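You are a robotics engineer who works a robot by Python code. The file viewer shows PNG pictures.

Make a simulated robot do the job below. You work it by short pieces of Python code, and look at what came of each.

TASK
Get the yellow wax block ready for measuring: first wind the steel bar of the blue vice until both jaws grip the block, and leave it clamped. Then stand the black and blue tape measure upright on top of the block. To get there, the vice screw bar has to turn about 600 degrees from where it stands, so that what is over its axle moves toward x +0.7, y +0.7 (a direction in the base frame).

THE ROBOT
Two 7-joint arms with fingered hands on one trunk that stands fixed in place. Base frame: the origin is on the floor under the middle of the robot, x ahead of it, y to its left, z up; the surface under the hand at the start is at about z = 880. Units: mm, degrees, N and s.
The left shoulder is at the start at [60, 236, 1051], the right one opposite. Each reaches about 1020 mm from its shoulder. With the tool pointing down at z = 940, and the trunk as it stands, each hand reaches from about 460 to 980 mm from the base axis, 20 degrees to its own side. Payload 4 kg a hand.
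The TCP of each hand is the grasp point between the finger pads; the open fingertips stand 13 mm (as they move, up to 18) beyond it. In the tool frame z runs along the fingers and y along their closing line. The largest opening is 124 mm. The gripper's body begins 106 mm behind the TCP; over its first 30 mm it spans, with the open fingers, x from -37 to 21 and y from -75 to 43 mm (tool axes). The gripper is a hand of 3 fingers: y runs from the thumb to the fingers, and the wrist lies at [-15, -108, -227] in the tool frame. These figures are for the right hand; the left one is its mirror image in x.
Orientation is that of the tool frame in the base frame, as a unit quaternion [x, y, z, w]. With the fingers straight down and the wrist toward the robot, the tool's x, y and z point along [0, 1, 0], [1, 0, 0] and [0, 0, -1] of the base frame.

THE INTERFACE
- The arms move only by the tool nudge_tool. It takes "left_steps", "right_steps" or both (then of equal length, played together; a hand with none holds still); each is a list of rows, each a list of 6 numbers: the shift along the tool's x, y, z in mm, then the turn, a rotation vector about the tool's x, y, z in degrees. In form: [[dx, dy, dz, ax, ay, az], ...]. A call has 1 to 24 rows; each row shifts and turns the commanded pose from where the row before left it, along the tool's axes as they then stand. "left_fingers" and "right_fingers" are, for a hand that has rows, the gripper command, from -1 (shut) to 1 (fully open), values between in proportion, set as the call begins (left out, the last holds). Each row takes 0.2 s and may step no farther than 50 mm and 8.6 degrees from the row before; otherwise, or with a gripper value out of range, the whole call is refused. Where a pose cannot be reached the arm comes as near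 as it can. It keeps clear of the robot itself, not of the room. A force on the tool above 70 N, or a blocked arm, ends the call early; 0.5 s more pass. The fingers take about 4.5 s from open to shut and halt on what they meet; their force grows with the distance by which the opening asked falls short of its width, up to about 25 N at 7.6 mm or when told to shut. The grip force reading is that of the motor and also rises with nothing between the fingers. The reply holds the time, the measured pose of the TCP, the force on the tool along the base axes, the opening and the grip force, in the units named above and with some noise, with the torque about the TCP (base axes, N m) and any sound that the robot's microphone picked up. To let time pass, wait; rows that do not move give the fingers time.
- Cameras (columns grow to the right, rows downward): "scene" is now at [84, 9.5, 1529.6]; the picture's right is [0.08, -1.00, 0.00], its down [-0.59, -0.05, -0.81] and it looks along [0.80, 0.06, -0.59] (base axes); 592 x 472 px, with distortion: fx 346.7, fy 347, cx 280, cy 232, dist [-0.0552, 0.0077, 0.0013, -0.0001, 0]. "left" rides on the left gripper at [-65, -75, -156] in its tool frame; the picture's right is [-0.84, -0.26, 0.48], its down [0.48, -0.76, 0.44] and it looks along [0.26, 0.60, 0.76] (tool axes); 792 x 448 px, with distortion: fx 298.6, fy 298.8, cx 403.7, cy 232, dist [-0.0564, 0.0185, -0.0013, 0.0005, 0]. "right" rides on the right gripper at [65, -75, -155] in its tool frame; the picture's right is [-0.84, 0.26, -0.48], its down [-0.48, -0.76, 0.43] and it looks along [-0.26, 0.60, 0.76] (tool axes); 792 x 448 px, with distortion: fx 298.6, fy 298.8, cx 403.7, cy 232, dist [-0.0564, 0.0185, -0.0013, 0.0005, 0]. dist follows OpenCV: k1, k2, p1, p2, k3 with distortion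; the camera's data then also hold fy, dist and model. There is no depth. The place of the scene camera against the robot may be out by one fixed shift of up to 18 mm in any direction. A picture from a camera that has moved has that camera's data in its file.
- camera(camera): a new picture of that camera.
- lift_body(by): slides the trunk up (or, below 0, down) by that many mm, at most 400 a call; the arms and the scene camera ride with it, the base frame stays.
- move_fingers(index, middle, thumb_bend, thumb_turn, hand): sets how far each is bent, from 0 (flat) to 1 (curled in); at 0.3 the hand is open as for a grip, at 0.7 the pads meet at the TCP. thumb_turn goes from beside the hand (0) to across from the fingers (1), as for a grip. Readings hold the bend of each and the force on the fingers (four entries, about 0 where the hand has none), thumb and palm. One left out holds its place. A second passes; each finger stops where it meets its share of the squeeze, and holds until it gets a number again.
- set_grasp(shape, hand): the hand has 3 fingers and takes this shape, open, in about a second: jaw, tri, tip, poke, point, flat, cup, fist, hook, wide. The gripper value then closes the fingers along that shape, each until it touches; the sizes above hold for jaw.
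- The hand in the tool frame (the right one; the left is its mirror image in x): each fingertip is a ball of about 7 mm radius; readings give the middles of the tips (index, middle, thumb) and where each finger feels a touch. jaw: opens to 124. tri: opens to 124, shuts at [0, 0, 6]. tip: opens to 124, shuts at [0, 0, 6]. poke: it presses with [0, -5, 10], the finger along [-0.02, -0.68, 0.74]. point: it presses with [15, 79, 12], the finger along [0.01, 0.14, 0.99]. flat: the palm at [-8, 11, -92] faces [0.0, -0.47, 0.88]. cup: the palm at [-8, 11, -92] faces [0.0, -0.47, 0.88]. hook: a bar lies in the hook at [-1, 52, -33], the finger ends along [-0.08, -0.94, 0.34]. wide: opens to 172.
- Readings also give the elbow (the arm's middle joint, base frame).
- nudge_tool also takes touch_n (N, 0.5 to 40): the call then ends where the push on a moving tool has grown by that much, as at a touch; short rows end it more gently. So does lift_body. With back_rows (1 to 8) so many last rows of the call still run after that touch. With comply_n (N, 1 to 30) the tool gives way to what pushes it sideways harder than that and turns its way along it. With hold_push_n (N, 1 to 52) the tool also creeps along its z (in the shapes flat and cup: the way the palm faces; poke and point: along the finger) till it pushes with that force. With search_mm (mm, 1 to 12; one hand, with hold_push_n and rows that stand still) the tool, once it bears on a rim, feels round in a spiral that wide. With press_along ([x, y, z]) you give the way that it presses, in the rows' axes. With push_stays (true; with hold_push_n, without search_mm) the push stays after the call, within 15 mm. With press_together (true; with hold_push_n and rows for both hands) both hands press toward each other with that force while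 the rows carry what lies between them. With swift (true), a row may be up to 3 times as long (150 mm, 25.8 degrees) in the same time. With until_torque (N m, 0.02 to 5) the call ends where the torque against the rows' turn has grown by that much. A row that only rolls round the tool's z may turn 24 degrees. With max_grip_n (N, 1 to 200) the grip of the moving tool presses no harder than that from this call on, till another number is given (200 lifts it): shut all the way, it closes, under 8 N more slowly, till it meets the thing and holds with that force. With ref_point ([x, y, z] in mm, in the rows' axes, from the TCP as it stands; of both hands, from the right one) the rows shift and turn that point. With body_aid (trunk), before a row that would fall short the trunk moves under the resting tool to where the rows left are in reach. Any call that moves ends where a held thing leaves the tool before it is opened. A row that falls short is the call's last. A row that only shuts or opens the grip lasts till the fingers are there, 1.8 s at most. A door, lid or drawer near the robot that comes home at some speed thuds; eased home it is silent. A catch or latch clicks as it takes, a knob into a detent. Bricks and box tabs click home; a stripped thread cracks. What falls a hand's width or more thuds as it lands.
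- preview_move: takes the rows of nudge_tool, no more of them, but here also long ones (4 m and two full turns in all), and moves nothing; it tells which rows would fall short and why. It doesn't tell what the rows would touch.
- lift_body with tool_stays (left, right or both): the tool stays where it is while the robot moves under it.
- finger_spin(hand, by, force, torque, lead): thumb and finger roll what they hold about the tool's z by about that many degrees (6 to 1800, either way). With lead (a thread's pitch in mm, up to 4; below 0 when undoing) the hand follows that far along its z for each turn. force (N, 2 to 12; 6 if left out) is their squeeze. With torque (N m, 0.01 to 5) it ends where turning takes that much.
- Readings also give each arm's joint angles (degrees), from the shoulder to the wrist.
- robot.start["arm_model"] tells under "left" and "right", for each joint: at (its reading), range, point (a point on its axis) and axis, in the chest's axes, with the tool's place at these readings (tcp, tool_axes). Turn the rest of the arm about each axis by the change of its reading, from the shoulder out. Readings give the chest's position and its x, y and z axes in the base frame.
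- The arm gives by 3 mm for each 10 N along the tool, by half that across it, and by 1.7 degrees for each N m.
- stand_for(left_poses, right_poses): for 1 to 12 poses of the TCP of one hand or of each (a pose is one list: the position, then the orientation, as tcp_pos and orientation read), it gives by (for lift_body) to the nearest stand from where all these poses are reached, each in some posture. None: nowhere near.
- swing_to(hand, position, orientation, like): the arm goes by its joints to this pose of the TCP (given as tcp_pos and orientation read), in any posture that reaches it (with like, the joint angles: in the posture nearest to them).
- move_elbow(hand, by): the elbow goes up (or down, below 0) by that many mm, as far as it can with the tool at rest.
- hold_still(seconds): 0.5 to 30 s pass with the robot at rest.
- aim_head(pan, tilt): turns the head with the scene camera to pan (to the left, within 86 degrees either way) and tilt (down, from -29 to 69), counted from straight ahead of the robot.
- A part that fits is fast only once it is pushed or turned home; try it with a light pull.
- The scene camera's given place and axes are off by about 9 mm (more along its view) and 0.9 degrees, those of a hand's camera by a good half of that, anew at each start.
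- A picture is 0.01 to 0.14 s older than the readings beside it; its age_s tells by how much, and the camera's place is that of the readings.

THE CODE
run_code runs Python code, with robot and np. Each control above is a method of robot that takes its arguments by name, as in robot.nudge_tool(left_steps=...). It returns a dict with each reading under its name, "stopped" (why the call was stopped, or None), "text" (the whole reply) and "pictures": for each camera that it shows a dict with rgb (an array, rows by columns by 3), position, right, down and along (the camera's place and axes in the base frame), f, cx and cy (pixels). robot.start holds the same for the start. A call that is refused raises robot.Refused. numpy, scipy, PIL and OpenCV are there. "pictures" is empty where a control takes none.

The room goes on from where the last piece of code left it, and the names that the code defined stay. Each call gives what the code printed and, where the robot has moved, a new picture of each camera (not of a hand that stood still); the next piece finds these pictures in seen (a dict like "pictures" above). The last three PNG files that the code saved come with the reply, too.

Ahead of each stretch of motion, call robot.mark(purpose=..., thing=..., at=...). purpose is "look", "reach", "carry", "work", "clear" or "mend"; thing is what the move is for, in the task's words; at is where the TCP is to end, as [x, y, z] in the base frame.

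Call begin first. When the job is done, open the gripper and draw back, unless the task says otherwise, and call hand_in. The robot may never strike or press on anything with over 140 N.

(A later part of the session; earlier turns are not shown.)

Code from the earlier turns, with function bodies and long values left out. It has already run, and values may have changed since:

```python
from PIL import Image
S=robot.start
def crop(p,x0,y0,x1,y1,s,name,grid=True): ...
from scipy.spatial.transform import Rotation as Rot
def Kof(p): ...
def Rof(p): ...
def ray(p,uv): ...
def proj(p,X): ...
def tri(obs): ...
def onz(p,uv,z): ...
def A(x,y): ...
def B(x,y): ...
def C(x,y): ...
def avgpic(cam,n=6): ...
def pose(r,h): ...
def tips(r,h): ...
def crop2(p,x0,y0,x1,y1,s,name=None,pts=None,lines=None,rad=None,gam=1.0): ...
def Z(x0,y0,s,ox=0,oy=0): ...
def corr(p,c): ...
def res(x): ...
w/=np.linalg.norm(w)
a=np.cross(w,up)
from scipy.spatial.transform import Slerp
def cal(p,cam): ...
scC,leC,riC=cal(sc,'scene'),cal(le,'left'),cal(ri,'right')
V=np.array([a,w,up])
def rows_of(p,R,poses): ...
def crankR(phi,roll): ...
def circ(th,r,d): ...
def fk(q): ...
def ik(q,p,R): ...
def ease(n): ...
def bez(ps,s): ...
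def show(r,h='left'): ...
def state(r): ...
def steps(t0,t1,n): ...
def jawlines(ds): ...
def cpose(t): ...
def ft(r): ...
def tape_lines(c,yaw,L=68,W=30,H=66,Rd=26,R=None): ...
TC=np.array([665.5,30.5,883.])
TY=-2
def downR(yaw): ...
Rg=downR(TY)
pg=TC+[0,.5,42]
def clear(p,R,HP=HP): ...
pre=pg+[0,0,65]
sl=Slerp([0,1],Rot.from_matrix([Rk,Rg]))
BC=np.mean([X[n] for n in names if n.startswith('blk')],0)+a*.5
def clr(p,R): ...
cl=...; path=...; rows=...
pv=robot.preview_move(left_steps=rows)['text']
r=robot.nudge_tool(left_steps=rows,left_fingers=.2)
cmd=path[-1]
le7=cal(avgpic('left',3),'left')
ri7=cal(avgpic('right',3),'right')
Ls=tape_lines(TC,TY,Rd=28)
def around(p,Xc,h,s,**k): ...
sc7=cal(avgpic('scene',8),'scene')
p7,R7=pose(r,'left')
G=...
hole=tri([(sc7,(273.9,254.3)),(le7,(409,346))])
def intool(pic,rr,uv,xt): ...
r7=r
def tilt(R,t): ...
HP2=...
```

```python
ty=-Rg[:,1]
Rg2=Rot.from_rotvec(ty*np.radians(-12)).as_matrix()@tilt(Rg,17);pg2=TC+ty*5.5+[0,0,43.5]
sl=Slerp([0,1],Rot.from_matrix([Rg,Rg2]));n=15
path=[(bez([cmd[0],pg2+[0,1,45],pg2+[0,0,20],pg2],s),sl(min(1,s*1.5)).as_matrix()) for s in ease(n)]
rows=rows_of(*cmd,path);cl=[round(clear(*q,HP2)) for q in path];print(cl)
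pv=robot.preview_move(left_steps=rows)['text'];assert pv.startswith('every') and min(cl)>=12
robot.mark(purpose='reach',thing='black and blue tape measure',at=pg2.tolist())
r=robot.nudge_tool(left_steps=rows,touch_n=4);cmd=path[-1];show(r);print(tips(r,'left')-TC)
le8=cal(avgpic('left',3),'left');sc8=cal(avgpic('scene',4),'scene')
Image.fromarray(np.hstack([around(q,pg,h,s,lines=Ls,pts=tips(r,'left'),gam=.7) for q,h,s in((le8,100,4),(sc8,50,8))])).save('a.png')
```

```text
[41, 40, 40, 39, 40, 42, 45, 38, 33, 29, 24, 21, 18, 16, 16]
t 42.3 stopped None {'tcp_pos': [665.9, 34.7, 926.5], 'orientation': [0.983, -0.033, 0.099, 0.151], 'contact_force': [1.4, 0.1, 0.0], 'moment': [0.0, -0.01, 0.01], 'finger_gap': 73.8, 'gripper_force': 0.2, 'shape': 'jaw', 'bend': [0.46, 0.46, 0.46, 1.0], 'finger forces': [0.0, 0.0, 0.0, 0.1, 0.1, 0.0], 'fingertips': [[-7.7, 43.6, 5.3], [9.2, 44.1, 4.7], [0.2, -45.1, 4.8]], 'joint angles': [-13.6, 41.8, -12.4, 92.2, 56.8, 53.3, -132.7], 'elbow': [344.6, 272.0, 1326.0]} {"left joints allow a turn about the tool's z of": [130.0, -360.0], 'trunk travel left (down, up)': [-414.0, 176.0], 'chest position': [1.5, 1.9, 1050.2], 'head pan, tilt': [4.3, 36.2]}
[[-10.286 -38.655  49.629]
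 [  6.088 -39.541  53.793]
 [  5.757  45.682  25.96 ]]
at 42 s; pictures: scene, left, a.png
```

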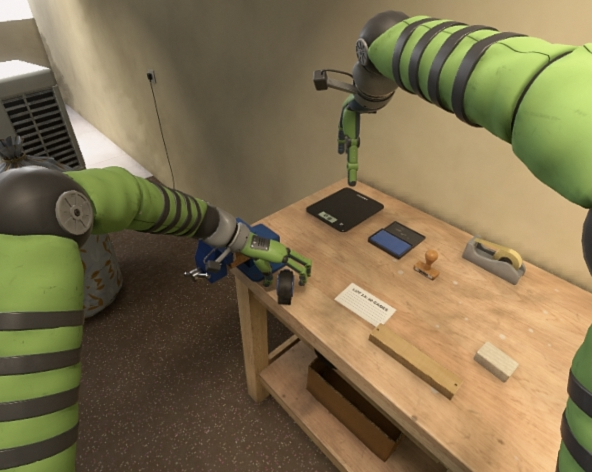

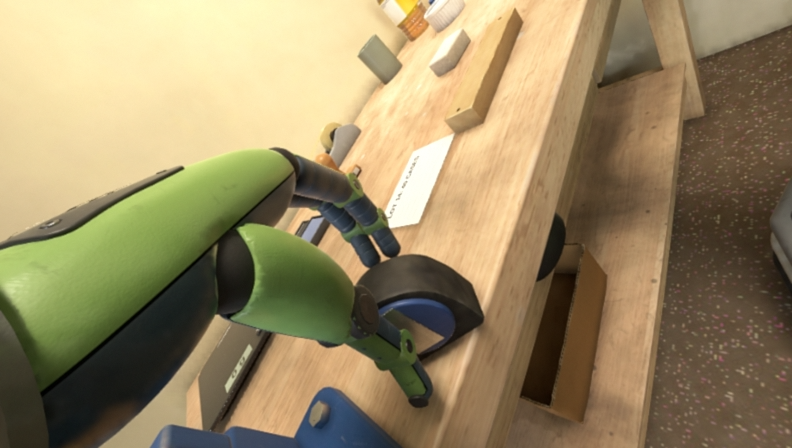

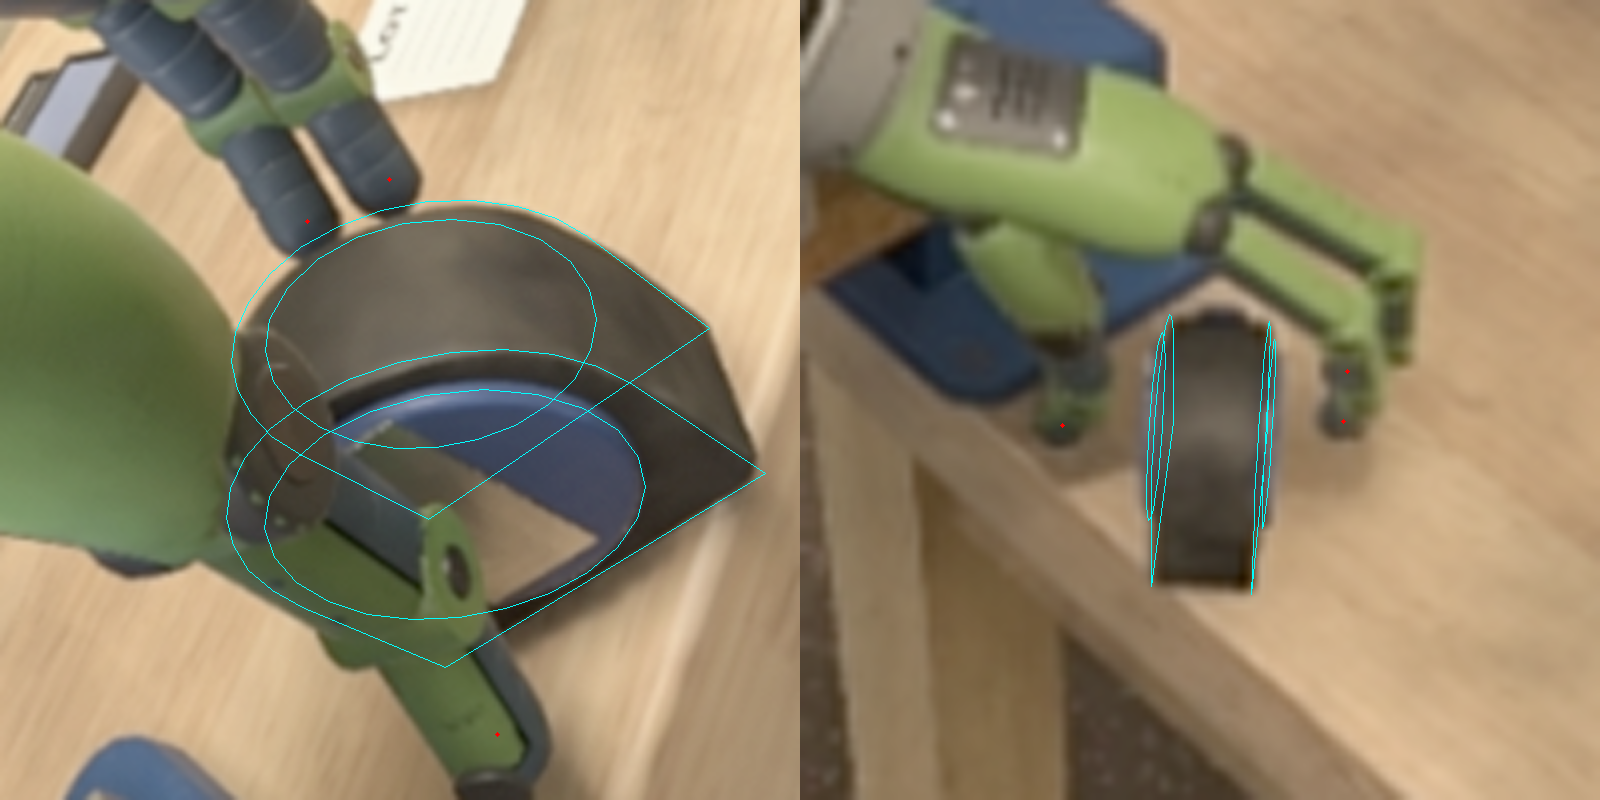

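```python
r=robot.nudge_tool(left_steps=[[0]*6],left_fingers=-1,max_grip_n=12);show(r);print(tips(r,'left')-TC)
p9,R9=pose(r,'left')
print([None if t is None else (p9+R9@np.array(t)-TC).round(1) for t in r.get('left_touch',[])])
le9=cal(avgpic('left',3),'left');sc9=cal(avgpic('scene',4),'scene')
Image.fromarray(np.hstack([around(q,pg,h,s,lines=Ls,pts=tips(r,'left'),gam=.7) for q,h,s in((le9,100,4),(sc9,50,8))])).save('a.png')
```

```text
t 45.0 stopped None {'tcp_pos': [665.9, 35.0, 926.4], 'orientation': [0.983, -0.033, 0.099, 0.152], 'contact_force': [0.0, -1.2, 1.9], 'mean force': [-0.01, -0.54, 0.24], 'moment': [-0.13, -0.01, -0.01], 'finger_gap': 34.5, 'gripper_force': 12.5, 'shape': 'jaw', 'bend': [0.58, 0.58, 0.6, 1.0], 'finger forces': [8.9, 5.2, 0.1, 0.0, 12.9, 0.1], 'fingertips': [[-8.3, 25.3, 5.9], [9.4, 25.6, 4.6], [0.3, -24.4, 7.7]], 'touch': [[-7.9, 21.1, 2.4], [8.9, 21.1, 3.2], [-3.2, -6.0, -15.4]], 'joint angles': [-13.4, 41.8, -12.3, 92.2, 56.9, 53.4, -132.9], 'elbow': [344.6, 272.0, 1326.0]} {"left joints allow a turn about the tool's z of": [130.0, -360.0], 'trunk travel left (down, up)': [-414.0, 176.0], 'chest position': [1.4, 1.8, 1050.2], 'head pan, tilt': [4.3, 36.2]}
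[[ -9.033 -21.089  43.583]
 [  8.014 -21.593  48.507]
 [  4.431  25.359  29.138]]
[array([ -8.9, -16. ,  45.7]), array([  7.7, -16.9,  48.4]), array([-5. , 15. , 55.4])]
at 45 s; pictures: scene, left, a.png
```

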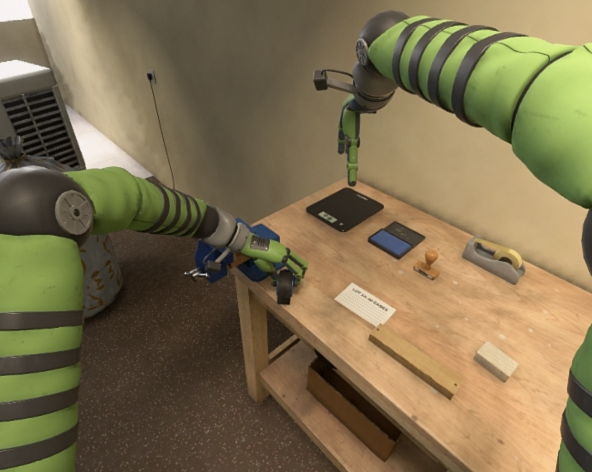

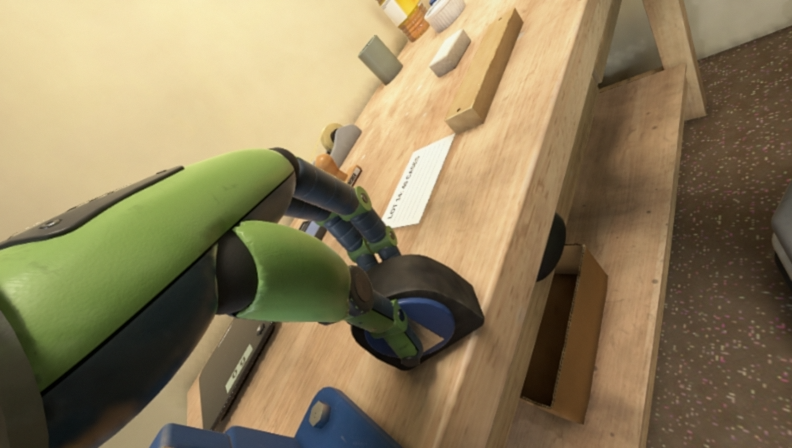

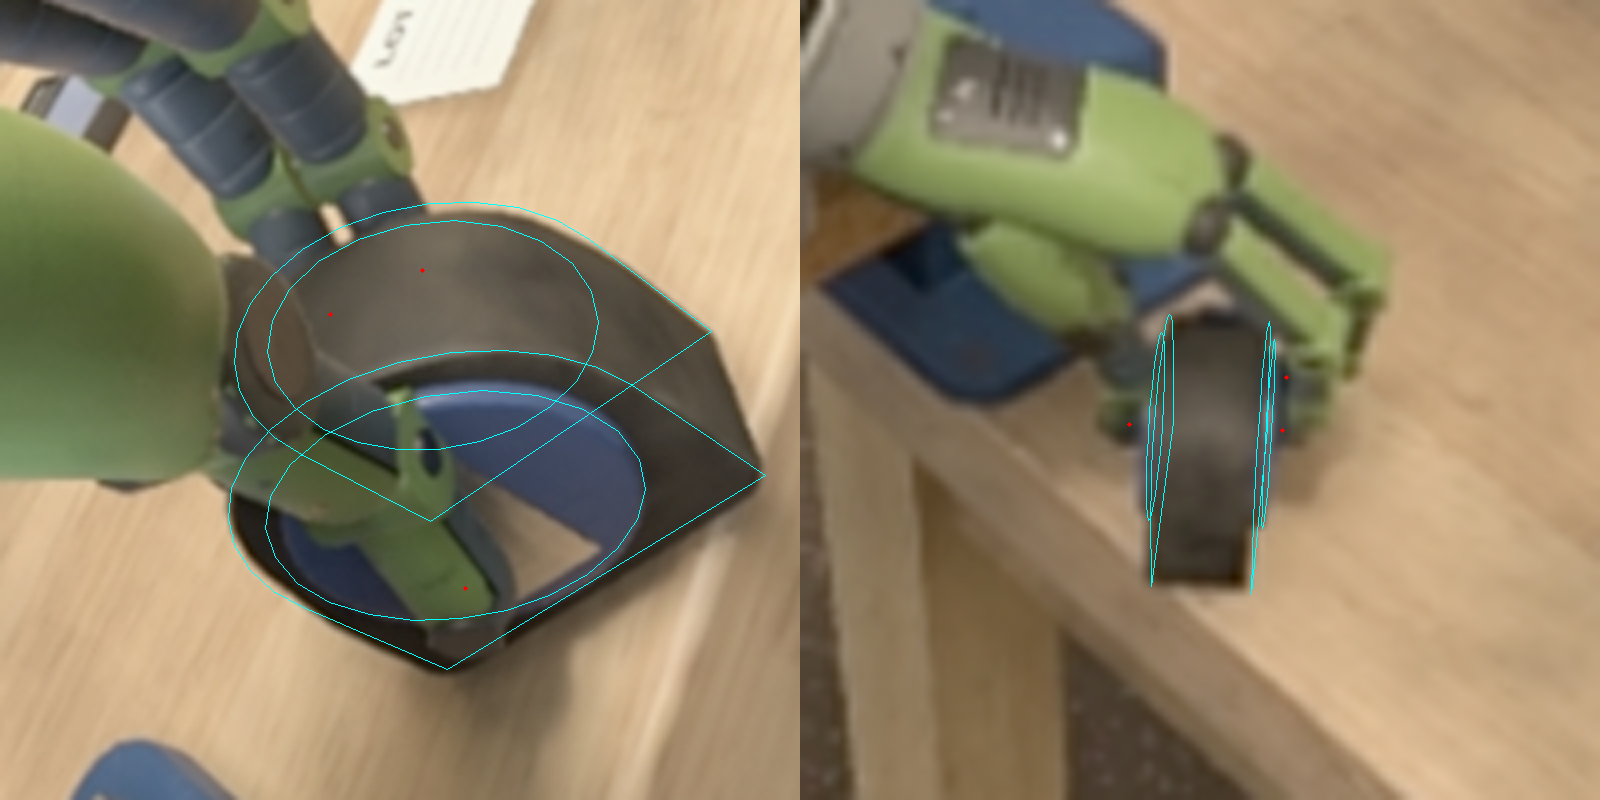

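```python
TC2=TC+[0,.8,0];Rt0=Rot.from_euler('z',TY,degrees=True).as_matrix()
tape_t=R9.T@(TC2-p9);tape_R=R9.T@Rt0
yawB=np.degrees(np.arctan2(w[1],w[0]));Rz=Rot.from_euler('z',yawB-TY,degrees=True).as_matrix()
Rp=Rz@Rg2;pp=BC-Rp@tape_t;prep=pp+[0,0,28]
TP=[(tape_t+tape_R@[x,y,z],2) for x in(-34,0,34) for y in(-18,18) for z in(0,33,60)]
sl=Slerp([0,1],Rot.from_matrix([Rg2,Rp]));sm=lambda u:(lambda v:v*v*(3-2*v))(np.clip(u,0,1))
path=[(bez([pg2,pg2+[0,0,90],pg2+[0,0,200],prep+[-15,-25,65],prep],s),sl(sm((s-.2)/.75)).as_matrix()) for s in ease(24)]
rows=rows_of(*cmd,path);cl=[round(clear(*q,HP2+TP)) for q in path];print(cl,min(clr(*q) for q in path),np.linalg.norm(np.array(rows)[:,:3],axis=1).max(),np.linalg.norm(np.array(rows)[:,3:],axis=1).max())
pv=robot.preview_move(left_steps=rows)['text'];print(pv);assert pv.startswith('every') and min(cl)>=12
robot.mark(purpose='carry',thing='black and blue tape measure',at=pp.tolist())
r=robot.nudge_tool(left_steps=rows);cmd=path[-1];show(r)
def block_lines(): return [np.array([BC+a*i*24+w*j*34.5 for i,j in((1,1),(1,-1),(-1,-1),(-1,1),(1,1))])]
def look(r,name='a.png'):
    p,R=pose(r,'left');L=tape_lines(p+R@tape_t,0,Rd=28,R=R@tape_R)+block_lines()
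    qs=[cal(avgpic(c,4),c) for c in('left','right','scene')];c=(p+BC)/2
    Image.fromarray(np.vstack([np.hstack([around(q,c,h,s,lines=l,gam=.7) for q,h,s in zip(qs,(100,100,50),(3,3,6))]) for l in(L,None)])).save(name)
    print('tape base rel. block',V@(p+R@tape_t-BC));return qs
q10=look(r)
Image.fromarray(np.hstack([crop2(q,320,220,500,400,4,gam=.7) for q in(le9,q10[0])])).save('b.png')
```

```text
[17, 21, 28, 32, 37, 37, 33, 30, 28, 23, 24, 34, 44, 51, 54, 54, 52, 47, 41, 34, 28, 22, 19, 17] 109.89789273654446 19.291801603003798 5.731447584599498
every row is in reach
left fingertips at the last pose, as now bent (base frame): [[757.0, 161.0, 1070.0], [769.0, 172.0, 1074.0], [732.0, 202.0, 1055.0]]
t 50.9 stopped None {'tcp_pos': [745.2, 184.5, 1068.6], 'orientation': [0.915, 0.361, 0.151, 0.098], 'contact_force': [0.0, -0.6, -3.2], 'moment': [0.03, 0.0, 0.03], 'finger_gap': 34.6, 'gripper_force': 12.3, 'shape': 'jaw', 'bend': [0.58, 0.58, 0.59, 1.0], 'finger forces': [7.8, 4.4, 0.1, 0.1, 12.1, 0.0], 'fingertips': [[-7.3, 24.3, 5.2], [8.9, 24.7, 4.8], [-0.5, -23.8, 7.5]], 'touch': [[-7.7, 21.3, 4.4], [8.5, 20.2, 3.7], [-2.9, -5.9, -15.3]], 'joint angles': [-20.6, 25.9, -24.8, 93.2, 55.7, 29.6, -98.8], 'elbow': [258.8, 297.4, 1390.9]} {"left joints allow a turn about the tool's z of": [130.0, -360.0], 'trunk travel left (down, up)': [-414.0, 176.0], 'chest position': [1.4, 2.1, 1050.1], 'head pan, tilt': [4.3, 36.2]}
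tape base rel. block [ 1.481 -1.417 27.615]
at 51 s; pictures: scene, left, a.png, b.png
```

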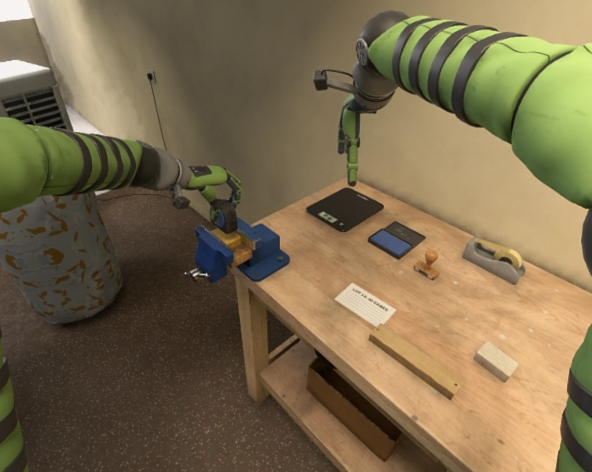

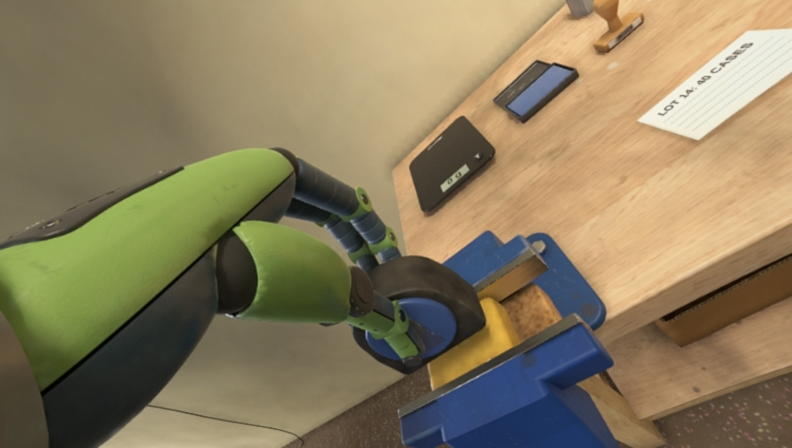

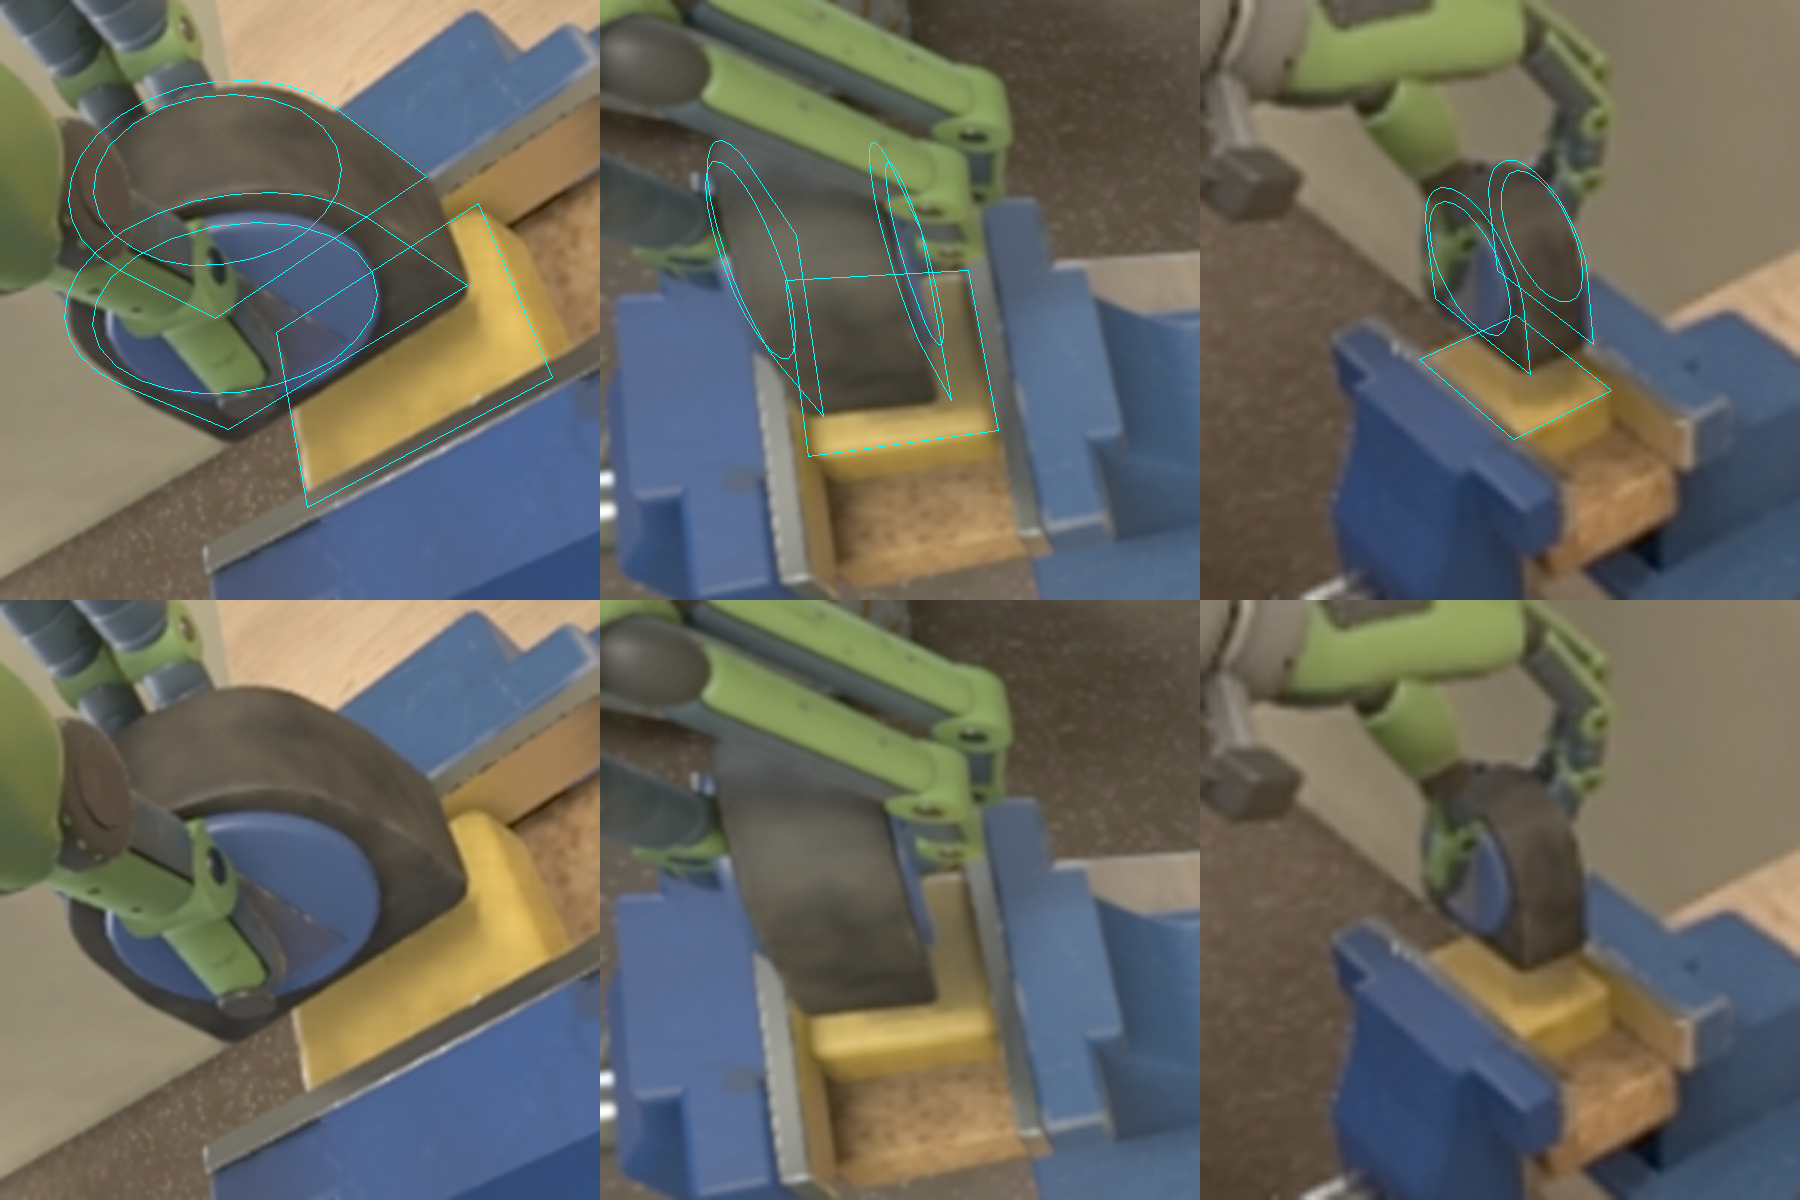

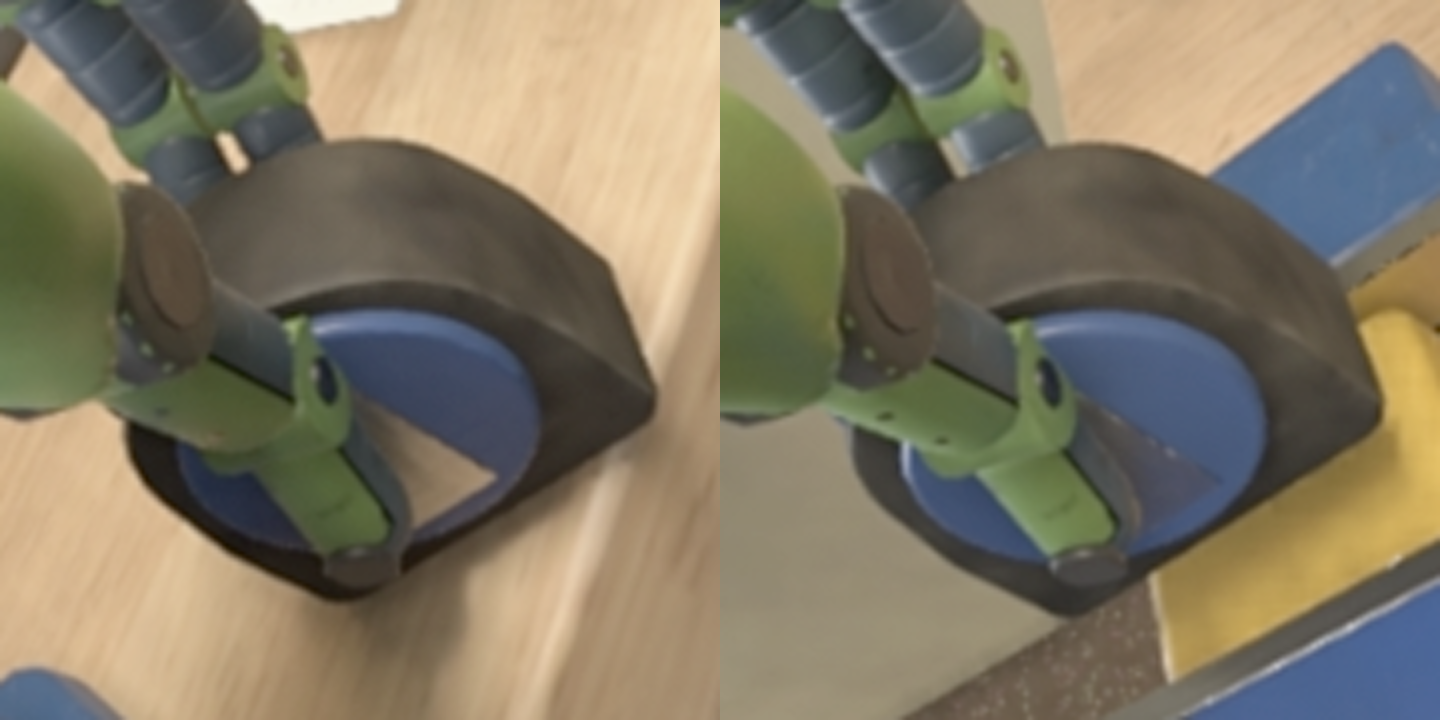

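```python
off=a*1.5+w*1.
Rp2=Rot.from_rotvec(w*np.radians(-1.2)).as_matrix()@Rp;sl=Slerp([0,1],Rot.from_matrix([Rp,Rp2]))
zs=[26,22,17.5,13,9.5,7,5,3.5,2,.5,-1,-2.5,-4,-5.5]
path=[(pp+off*min(1,(i+1)/4)+[0,0,z],sl(min(1,(i+1)/4)).as_matrix()) for i,z in enumerate(zs)]
robot.mark(purpose='carry',thing='black and blue tape measure',at=(pp+off).tolist())
r=robot.nudge_tool(left_steps=rows_of(*cmd,path),touch_n=3.5);show(r)
q11=look(r)
```

```text
t 53.5 stopped stopped in row 10 (left hand): the force on the tool changed by as much as was asked; the commanded pose now lies on the row's line, as far along as the tool got {'tcp_pos': [746.4, 185.3, 1046.5], 'orientation': [0.914, 0.361, 0.154, 0.102], 'contact_force': [0.9, -1.3, -0.3], 'moment': [-0.02, -0.03, -0.03], 'finger_gap': 35.3, 'gripper_force': 11.9, 'shape': 'jaw', 'bend': [0.58, 0.58, 0.58, 1.0], 'finger forces': [7.4, 4.6, 0.0, 0.1, 11.6, 0.0], 'fingertips': [[-7.2, 24.5, 5.8], [8.9, 24.7, 4.8], [-0.6, -23.4, 9.5]], 'touch': [[-7.7, 19.2, 4.0], [9.0, 20.3, 4.3], [-3.4, -7.0, -15.9]], 'joint angles': [-18.0, 26.9, -22.7, 95.2, 62.3, 28.0, -106.6], 'elbow': [265.9, 303.1, 1387.6]} {"left joints allow a turn about the tool's z of": [130.0, -20.0], 'trunk travel left (down, up)': [-414.0, 176.0], 'chest position': [1.3, 2.1, 1050.1], 'head pan, tilt': [4.3, 36.2], 'stopped in row 10 (left hand)': "the force on the tool changed by as much as was asked; the commanded pose now lies on the row's line, as far along as the tool got"}
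tape base rel. block [2.186 0.103 5.552]
at 53 s; pictures: scene, left, a.png
```

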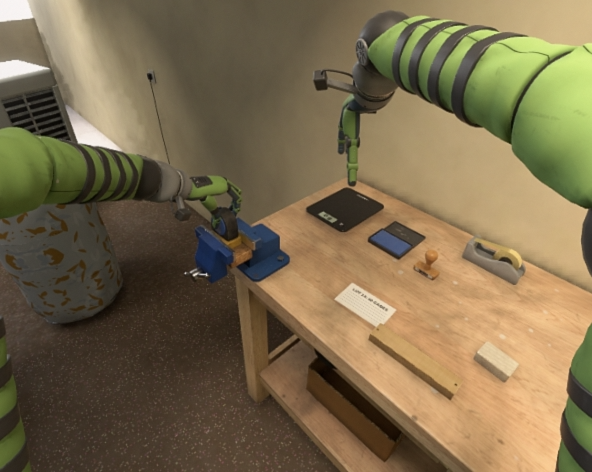

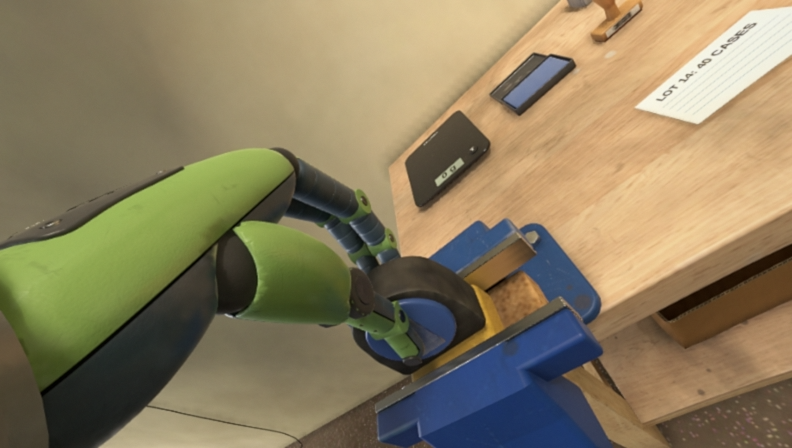

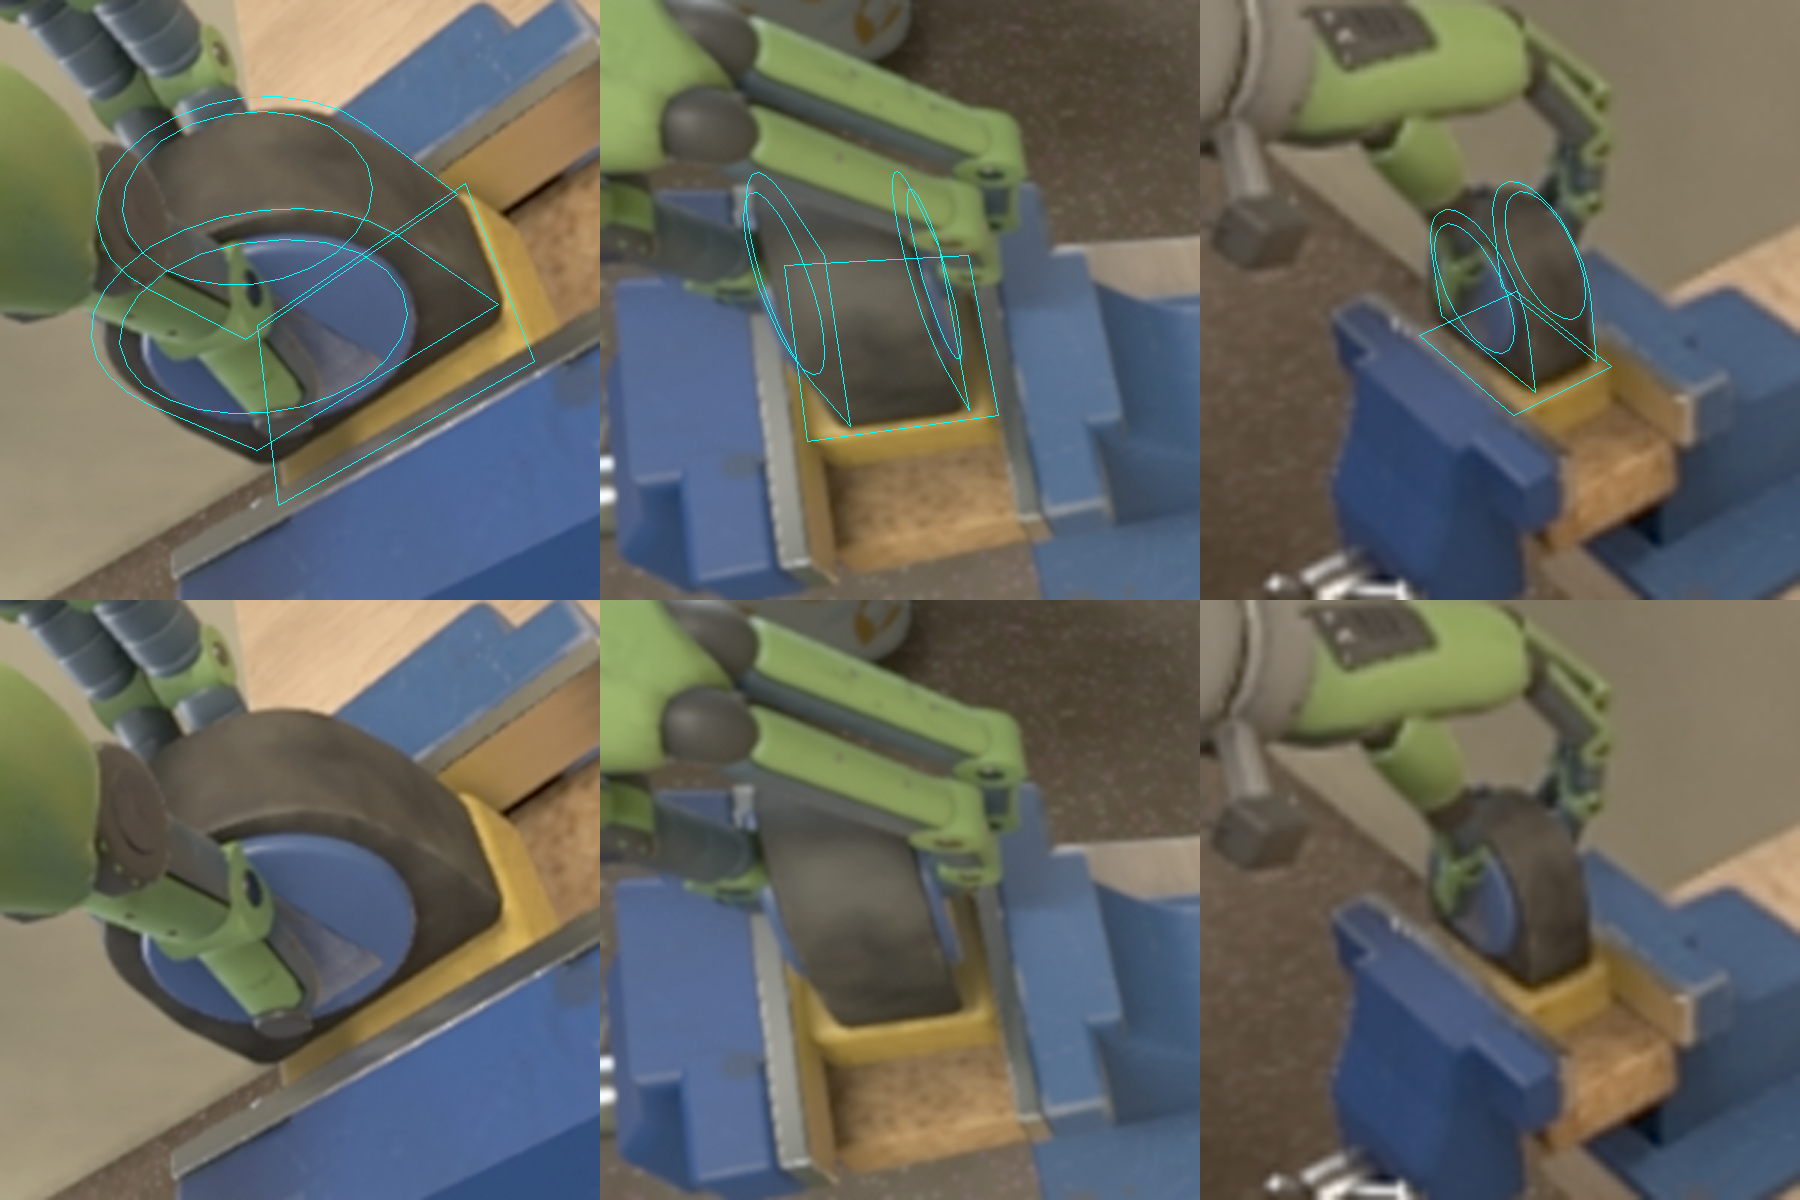

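```python
r=robot.hold_still(seconds=.5);show(r)
mf=[v for k,v in r.items() if 'mean' in k];fz=(mf[0] if mf else r['left_contact_force'])[2];print(mf)
if fz>-1.0:
    robot.mark(purpose='clear',thing='black and blue tape measure',at=(pp-a*90+[0,0,140]).tolist())
    r=robot.nudge_tool(left_steps=[[0]*6],left_fingers=.3);show(r)
    print((tips(r,'left')-BC)@V.T);q12=look(r)
```

```text
t 54.0 stopped None {'tcp_pos': [746.4, 185.5, 1046.5], 'orientation': [0.914, 0.361, 0.154, 0.102], 'contact_force': [-0.2, -0.5, -1.4], 'mean force': [-0.27, -0.8, -1.49], 'moment': [-0.03, -0.01, -0.01], 'finger_gap': 35.3, 'gripper_force': 12.2, 'shape': 'jaw', 'bend': [0.58, 0.58, 0.58, 1.0], 'finger forces': [7.4, 4.6, 0.1, 0.1, 11.5, 0.0], 'fingertips': [[-7.2, 24.5, 5.8], [8.9, 24.7, 4.8], [-0.6, -23.4, 9.5]], 'touch': [[-8.3, 19.6, 4.1], [9.3, 19.8, 3.5], [-3.0, -7.0, -14.9]], 'joint angles': [-18.0, 26.9, -22.7, 95.2, 62.2, 28.0, -106.6], 'elbow': [265.9, 303.1, 1387.6]} {'trunk travel left (down, up)': [-414.0, 176.0], 'chest position': [1.4, 2.1, 1050.2], 'head pan, tilt': [4.3, 36.2]}
[[-0.27, -0.8, -1.49], [-0.06, 0.05, -0.41]]
at 54 s; pictures: scene
```

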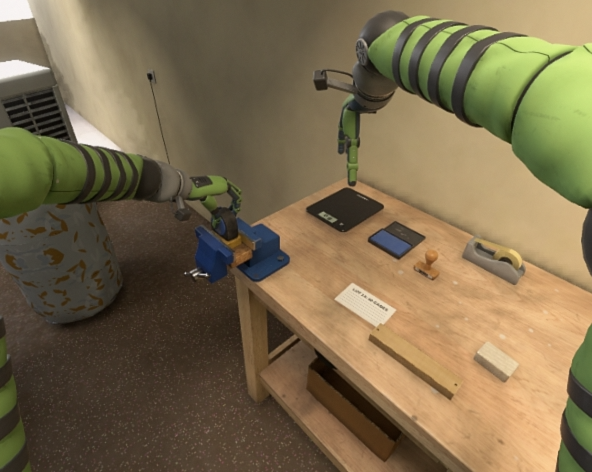

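```python
p,R=pose(r,'left');d=(R.T@[0,0,-1.]).tolist()
r=robot.nudge_tool(left_steps=[d+[0,0,0]]*2+[[0]*6]*3);show(r)
fz=r.get('left_mean force',r['left_contact_force'])[2]
if fz>-.3:
    robot.mark(purpose='clear',thing='black and blue tape measure',at=(pp-a*90+[0,0,140]).tolist())
    r=robot.nudge_tool(left_steps=[[0]*6],left_fingers=.3);show(r)
print((tips(r,'left')-BC)@V.T);q12=look(r)
```

```text
t 55.0 stopped None {'tcp_pos': [746.4, 185.4, 1046.1], 'orientation': [0.914, 0.361, 0.155, 0.104], 'contact_force': [-0.1, -0.2, 1.9], 'mean force': [-0.45, 0.22, 2.04], 'moment': [-0.06, -0.02, 0.0], 'finger_gap': 34.4, 'gripper_force': 11.9, 'shape': 'jaw', 'bend': [0.58, 0.58, 0.58, 1.0], 'finger forces': [7.2, 4.4, 0.0, 0.0, 12.5, 0.0], 'fingertips': [[-7.2, 24.5, 5.8], [8.9, 24.7, 4.8], [-0.6, -23.4, 9.5]], 'touch': [[-8.7, 19.5, 3.6], [9.7, 19.8, 4.1], [-3.3, -7.1, -15.0]], 'joint angles': [-17.9, 27.0, -22.5, 95.2, 62.4, 27.9, -106.9], 'elbow': [268.5, 304.9, 1384.2]} {"left joints allow a turn about the tool's z of": [130.0, -20.0], 'trunk travel left (down, up)': [-414.0, 176.0], 'chest position': [1.1, 2.1, 1050.2], 'head pan, tilt': [4.3, 36.2]}
t 57.4 stopped None {'tcp_pos': [746.5, 185.7, 1047.0], 'orientation': [0.914, 0.361, 0.154, 0.102], 'contact_force': [0.9, 0.2, -0.4], 'mean force': [-0.02, 0.05, -0.54], 'moment': [-0.03, -0.02, -0.03], 'finger_gap': 80.8, 'gripper_force': 0.0, 'shape': 'jaw', 'bend': [0.44, 0.44, 0.44, 0.99], 'finger forces': [0.0, 0.0, 0.0, 0.0, 0.0, 0.1], 'fingertips': [[-8.0, 47.7, 4.8], [9.3, 47.4, 5.8], [0.5, -48.8, 4.4]], 'joint angles': [-18.0, 26.9, -22.7, 95.1, 62.0, 28.0, -106.4], 'elbow': [266.7, 299.8, 1386.2]} {"left joints allow a turn about the tool's z of": [130.0, -20.0], 'trunk travel left (down, up)': [-414.0, 176.0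], 'chest position': [1.3, 2.1, 1050.2], 'head pan, tilt': [4.3, 36.2]}
[[ 44.947  -9.101  57.494]
 [ 44.882   8.038  60.07 ]
 [-47.166   4.792  30.907]]
tape base rel. block [1.972 0.456 6.052]
at 57 s; pictures: scene, left, a.png
```

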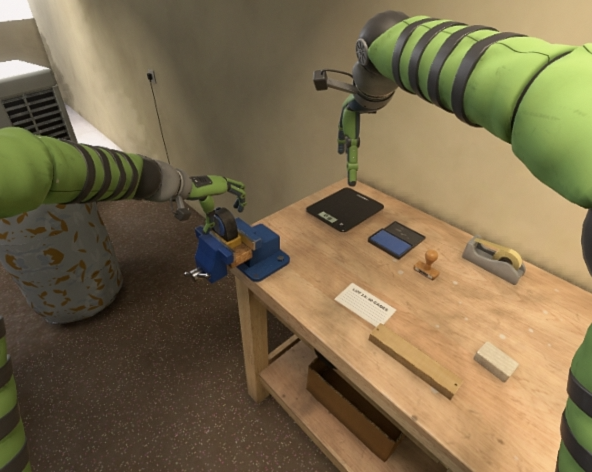

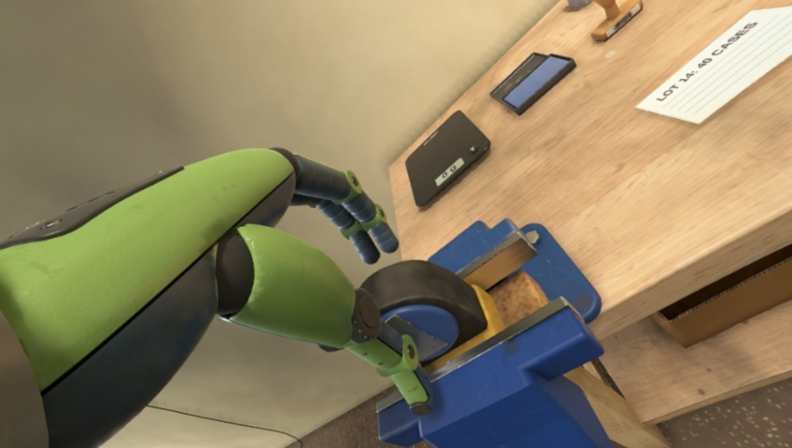

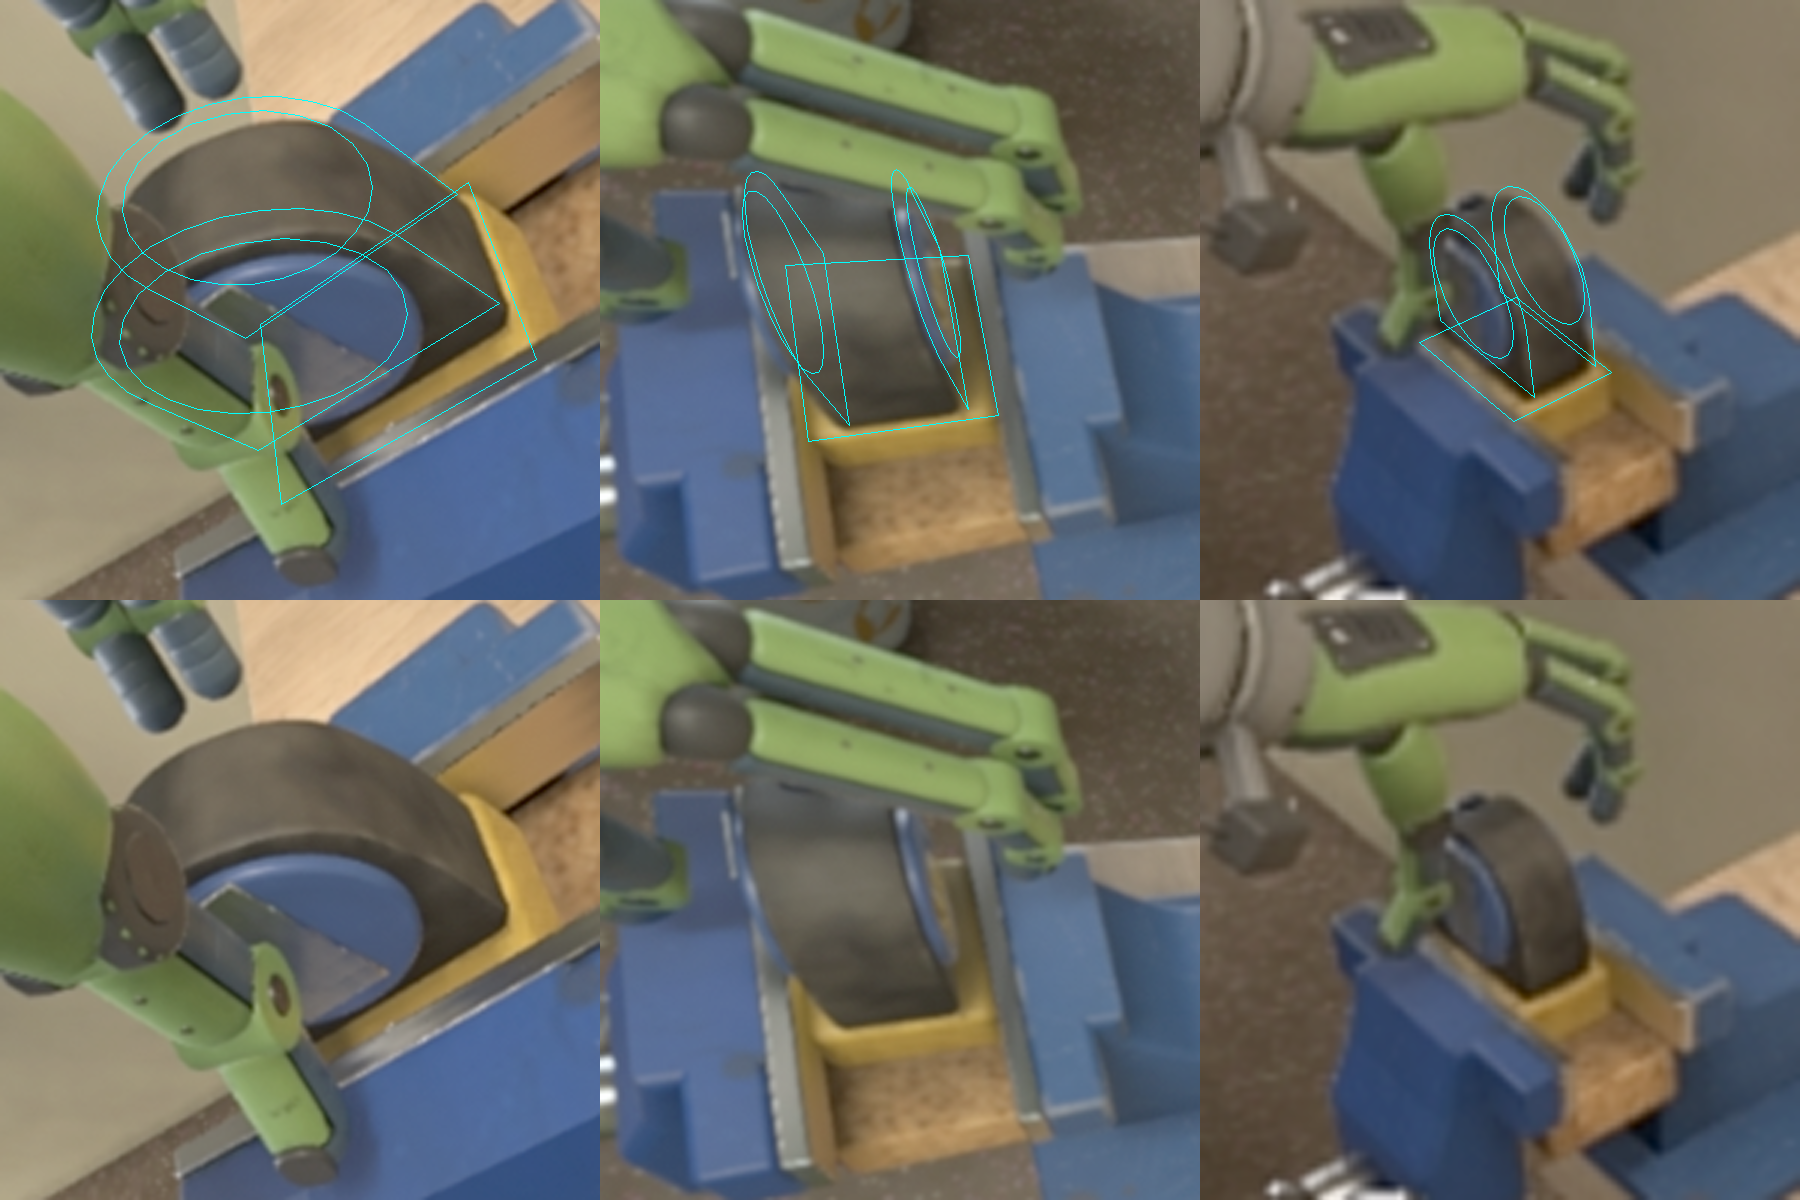

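```python
p,R=pose(r,'left');pe=p-a*110+[0,0,135]
path=[(bez([p,p+[0,0,70],p+[0,0,125],pe],s),R) for s in ease(14)]
rows=rows_of(p,R,path);assert robot.preview_move(left_steps=rows)['text'].startswith('every')
robot.mark(purpose='clear',thing='black and blue tape measure',at=pe.tolist())
r=robot.nudge_tool(left_steps=rows,left_fingers=1);show(r)
qs=[cal(avgpic(c,5),c) for c in('left','right','scene')]
Image.fromarray(np.hstack([around(q,BC,h,s,gam=.7) for q,h,s in zip(qs,(100,100,60),(3,3,5))])).save('a.png')
Image.fromarray(np.hstack([crop2(q,170,245,230,305,9,gam=.7) for q in(sc7,qs[2])])).save('b.png')
```

```text
t 60.5 stopped None {'tcp_pos': [667.9, 264.7, 1178.7], 'orientation': [0.913, 0.361, 0.156, 0.103], 'contact_force': [-0.6, 0.0, -0.6], 'moment': [0.05, 0.02, 0.03], 'finger_gap': 117.0, 'gripper_force': 0.1, 'shape': 'jaw', 'bend': [0.3, 0.3, 0.15, 0.98], 'finger forces': [0.0, 0.0, 0.0, 0.0, 0.1, 0.0], 'fingertips': [[-8.2, 69.2, 5.5], [8.4, 69.2, 5.0], [0.4, -69.3, 1.7]], 'joint angles': [-26.3, 9.8, -32.9, 95.3, 39.4, 39.7, -86.3], 'elbow': [162.5, 343.2, 1421.9]} {"left joints allow a turn about the tool's z of": [130.0, -30.0], 'trunk travel left (down, up)': [-414.0, 176.0], 'chest position': [0.9, 1.4, 1051.4], 'head pan, tilt': [4.3, 36.2]}
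at 61 s; pictures: scene, left, a.png, b.png
```

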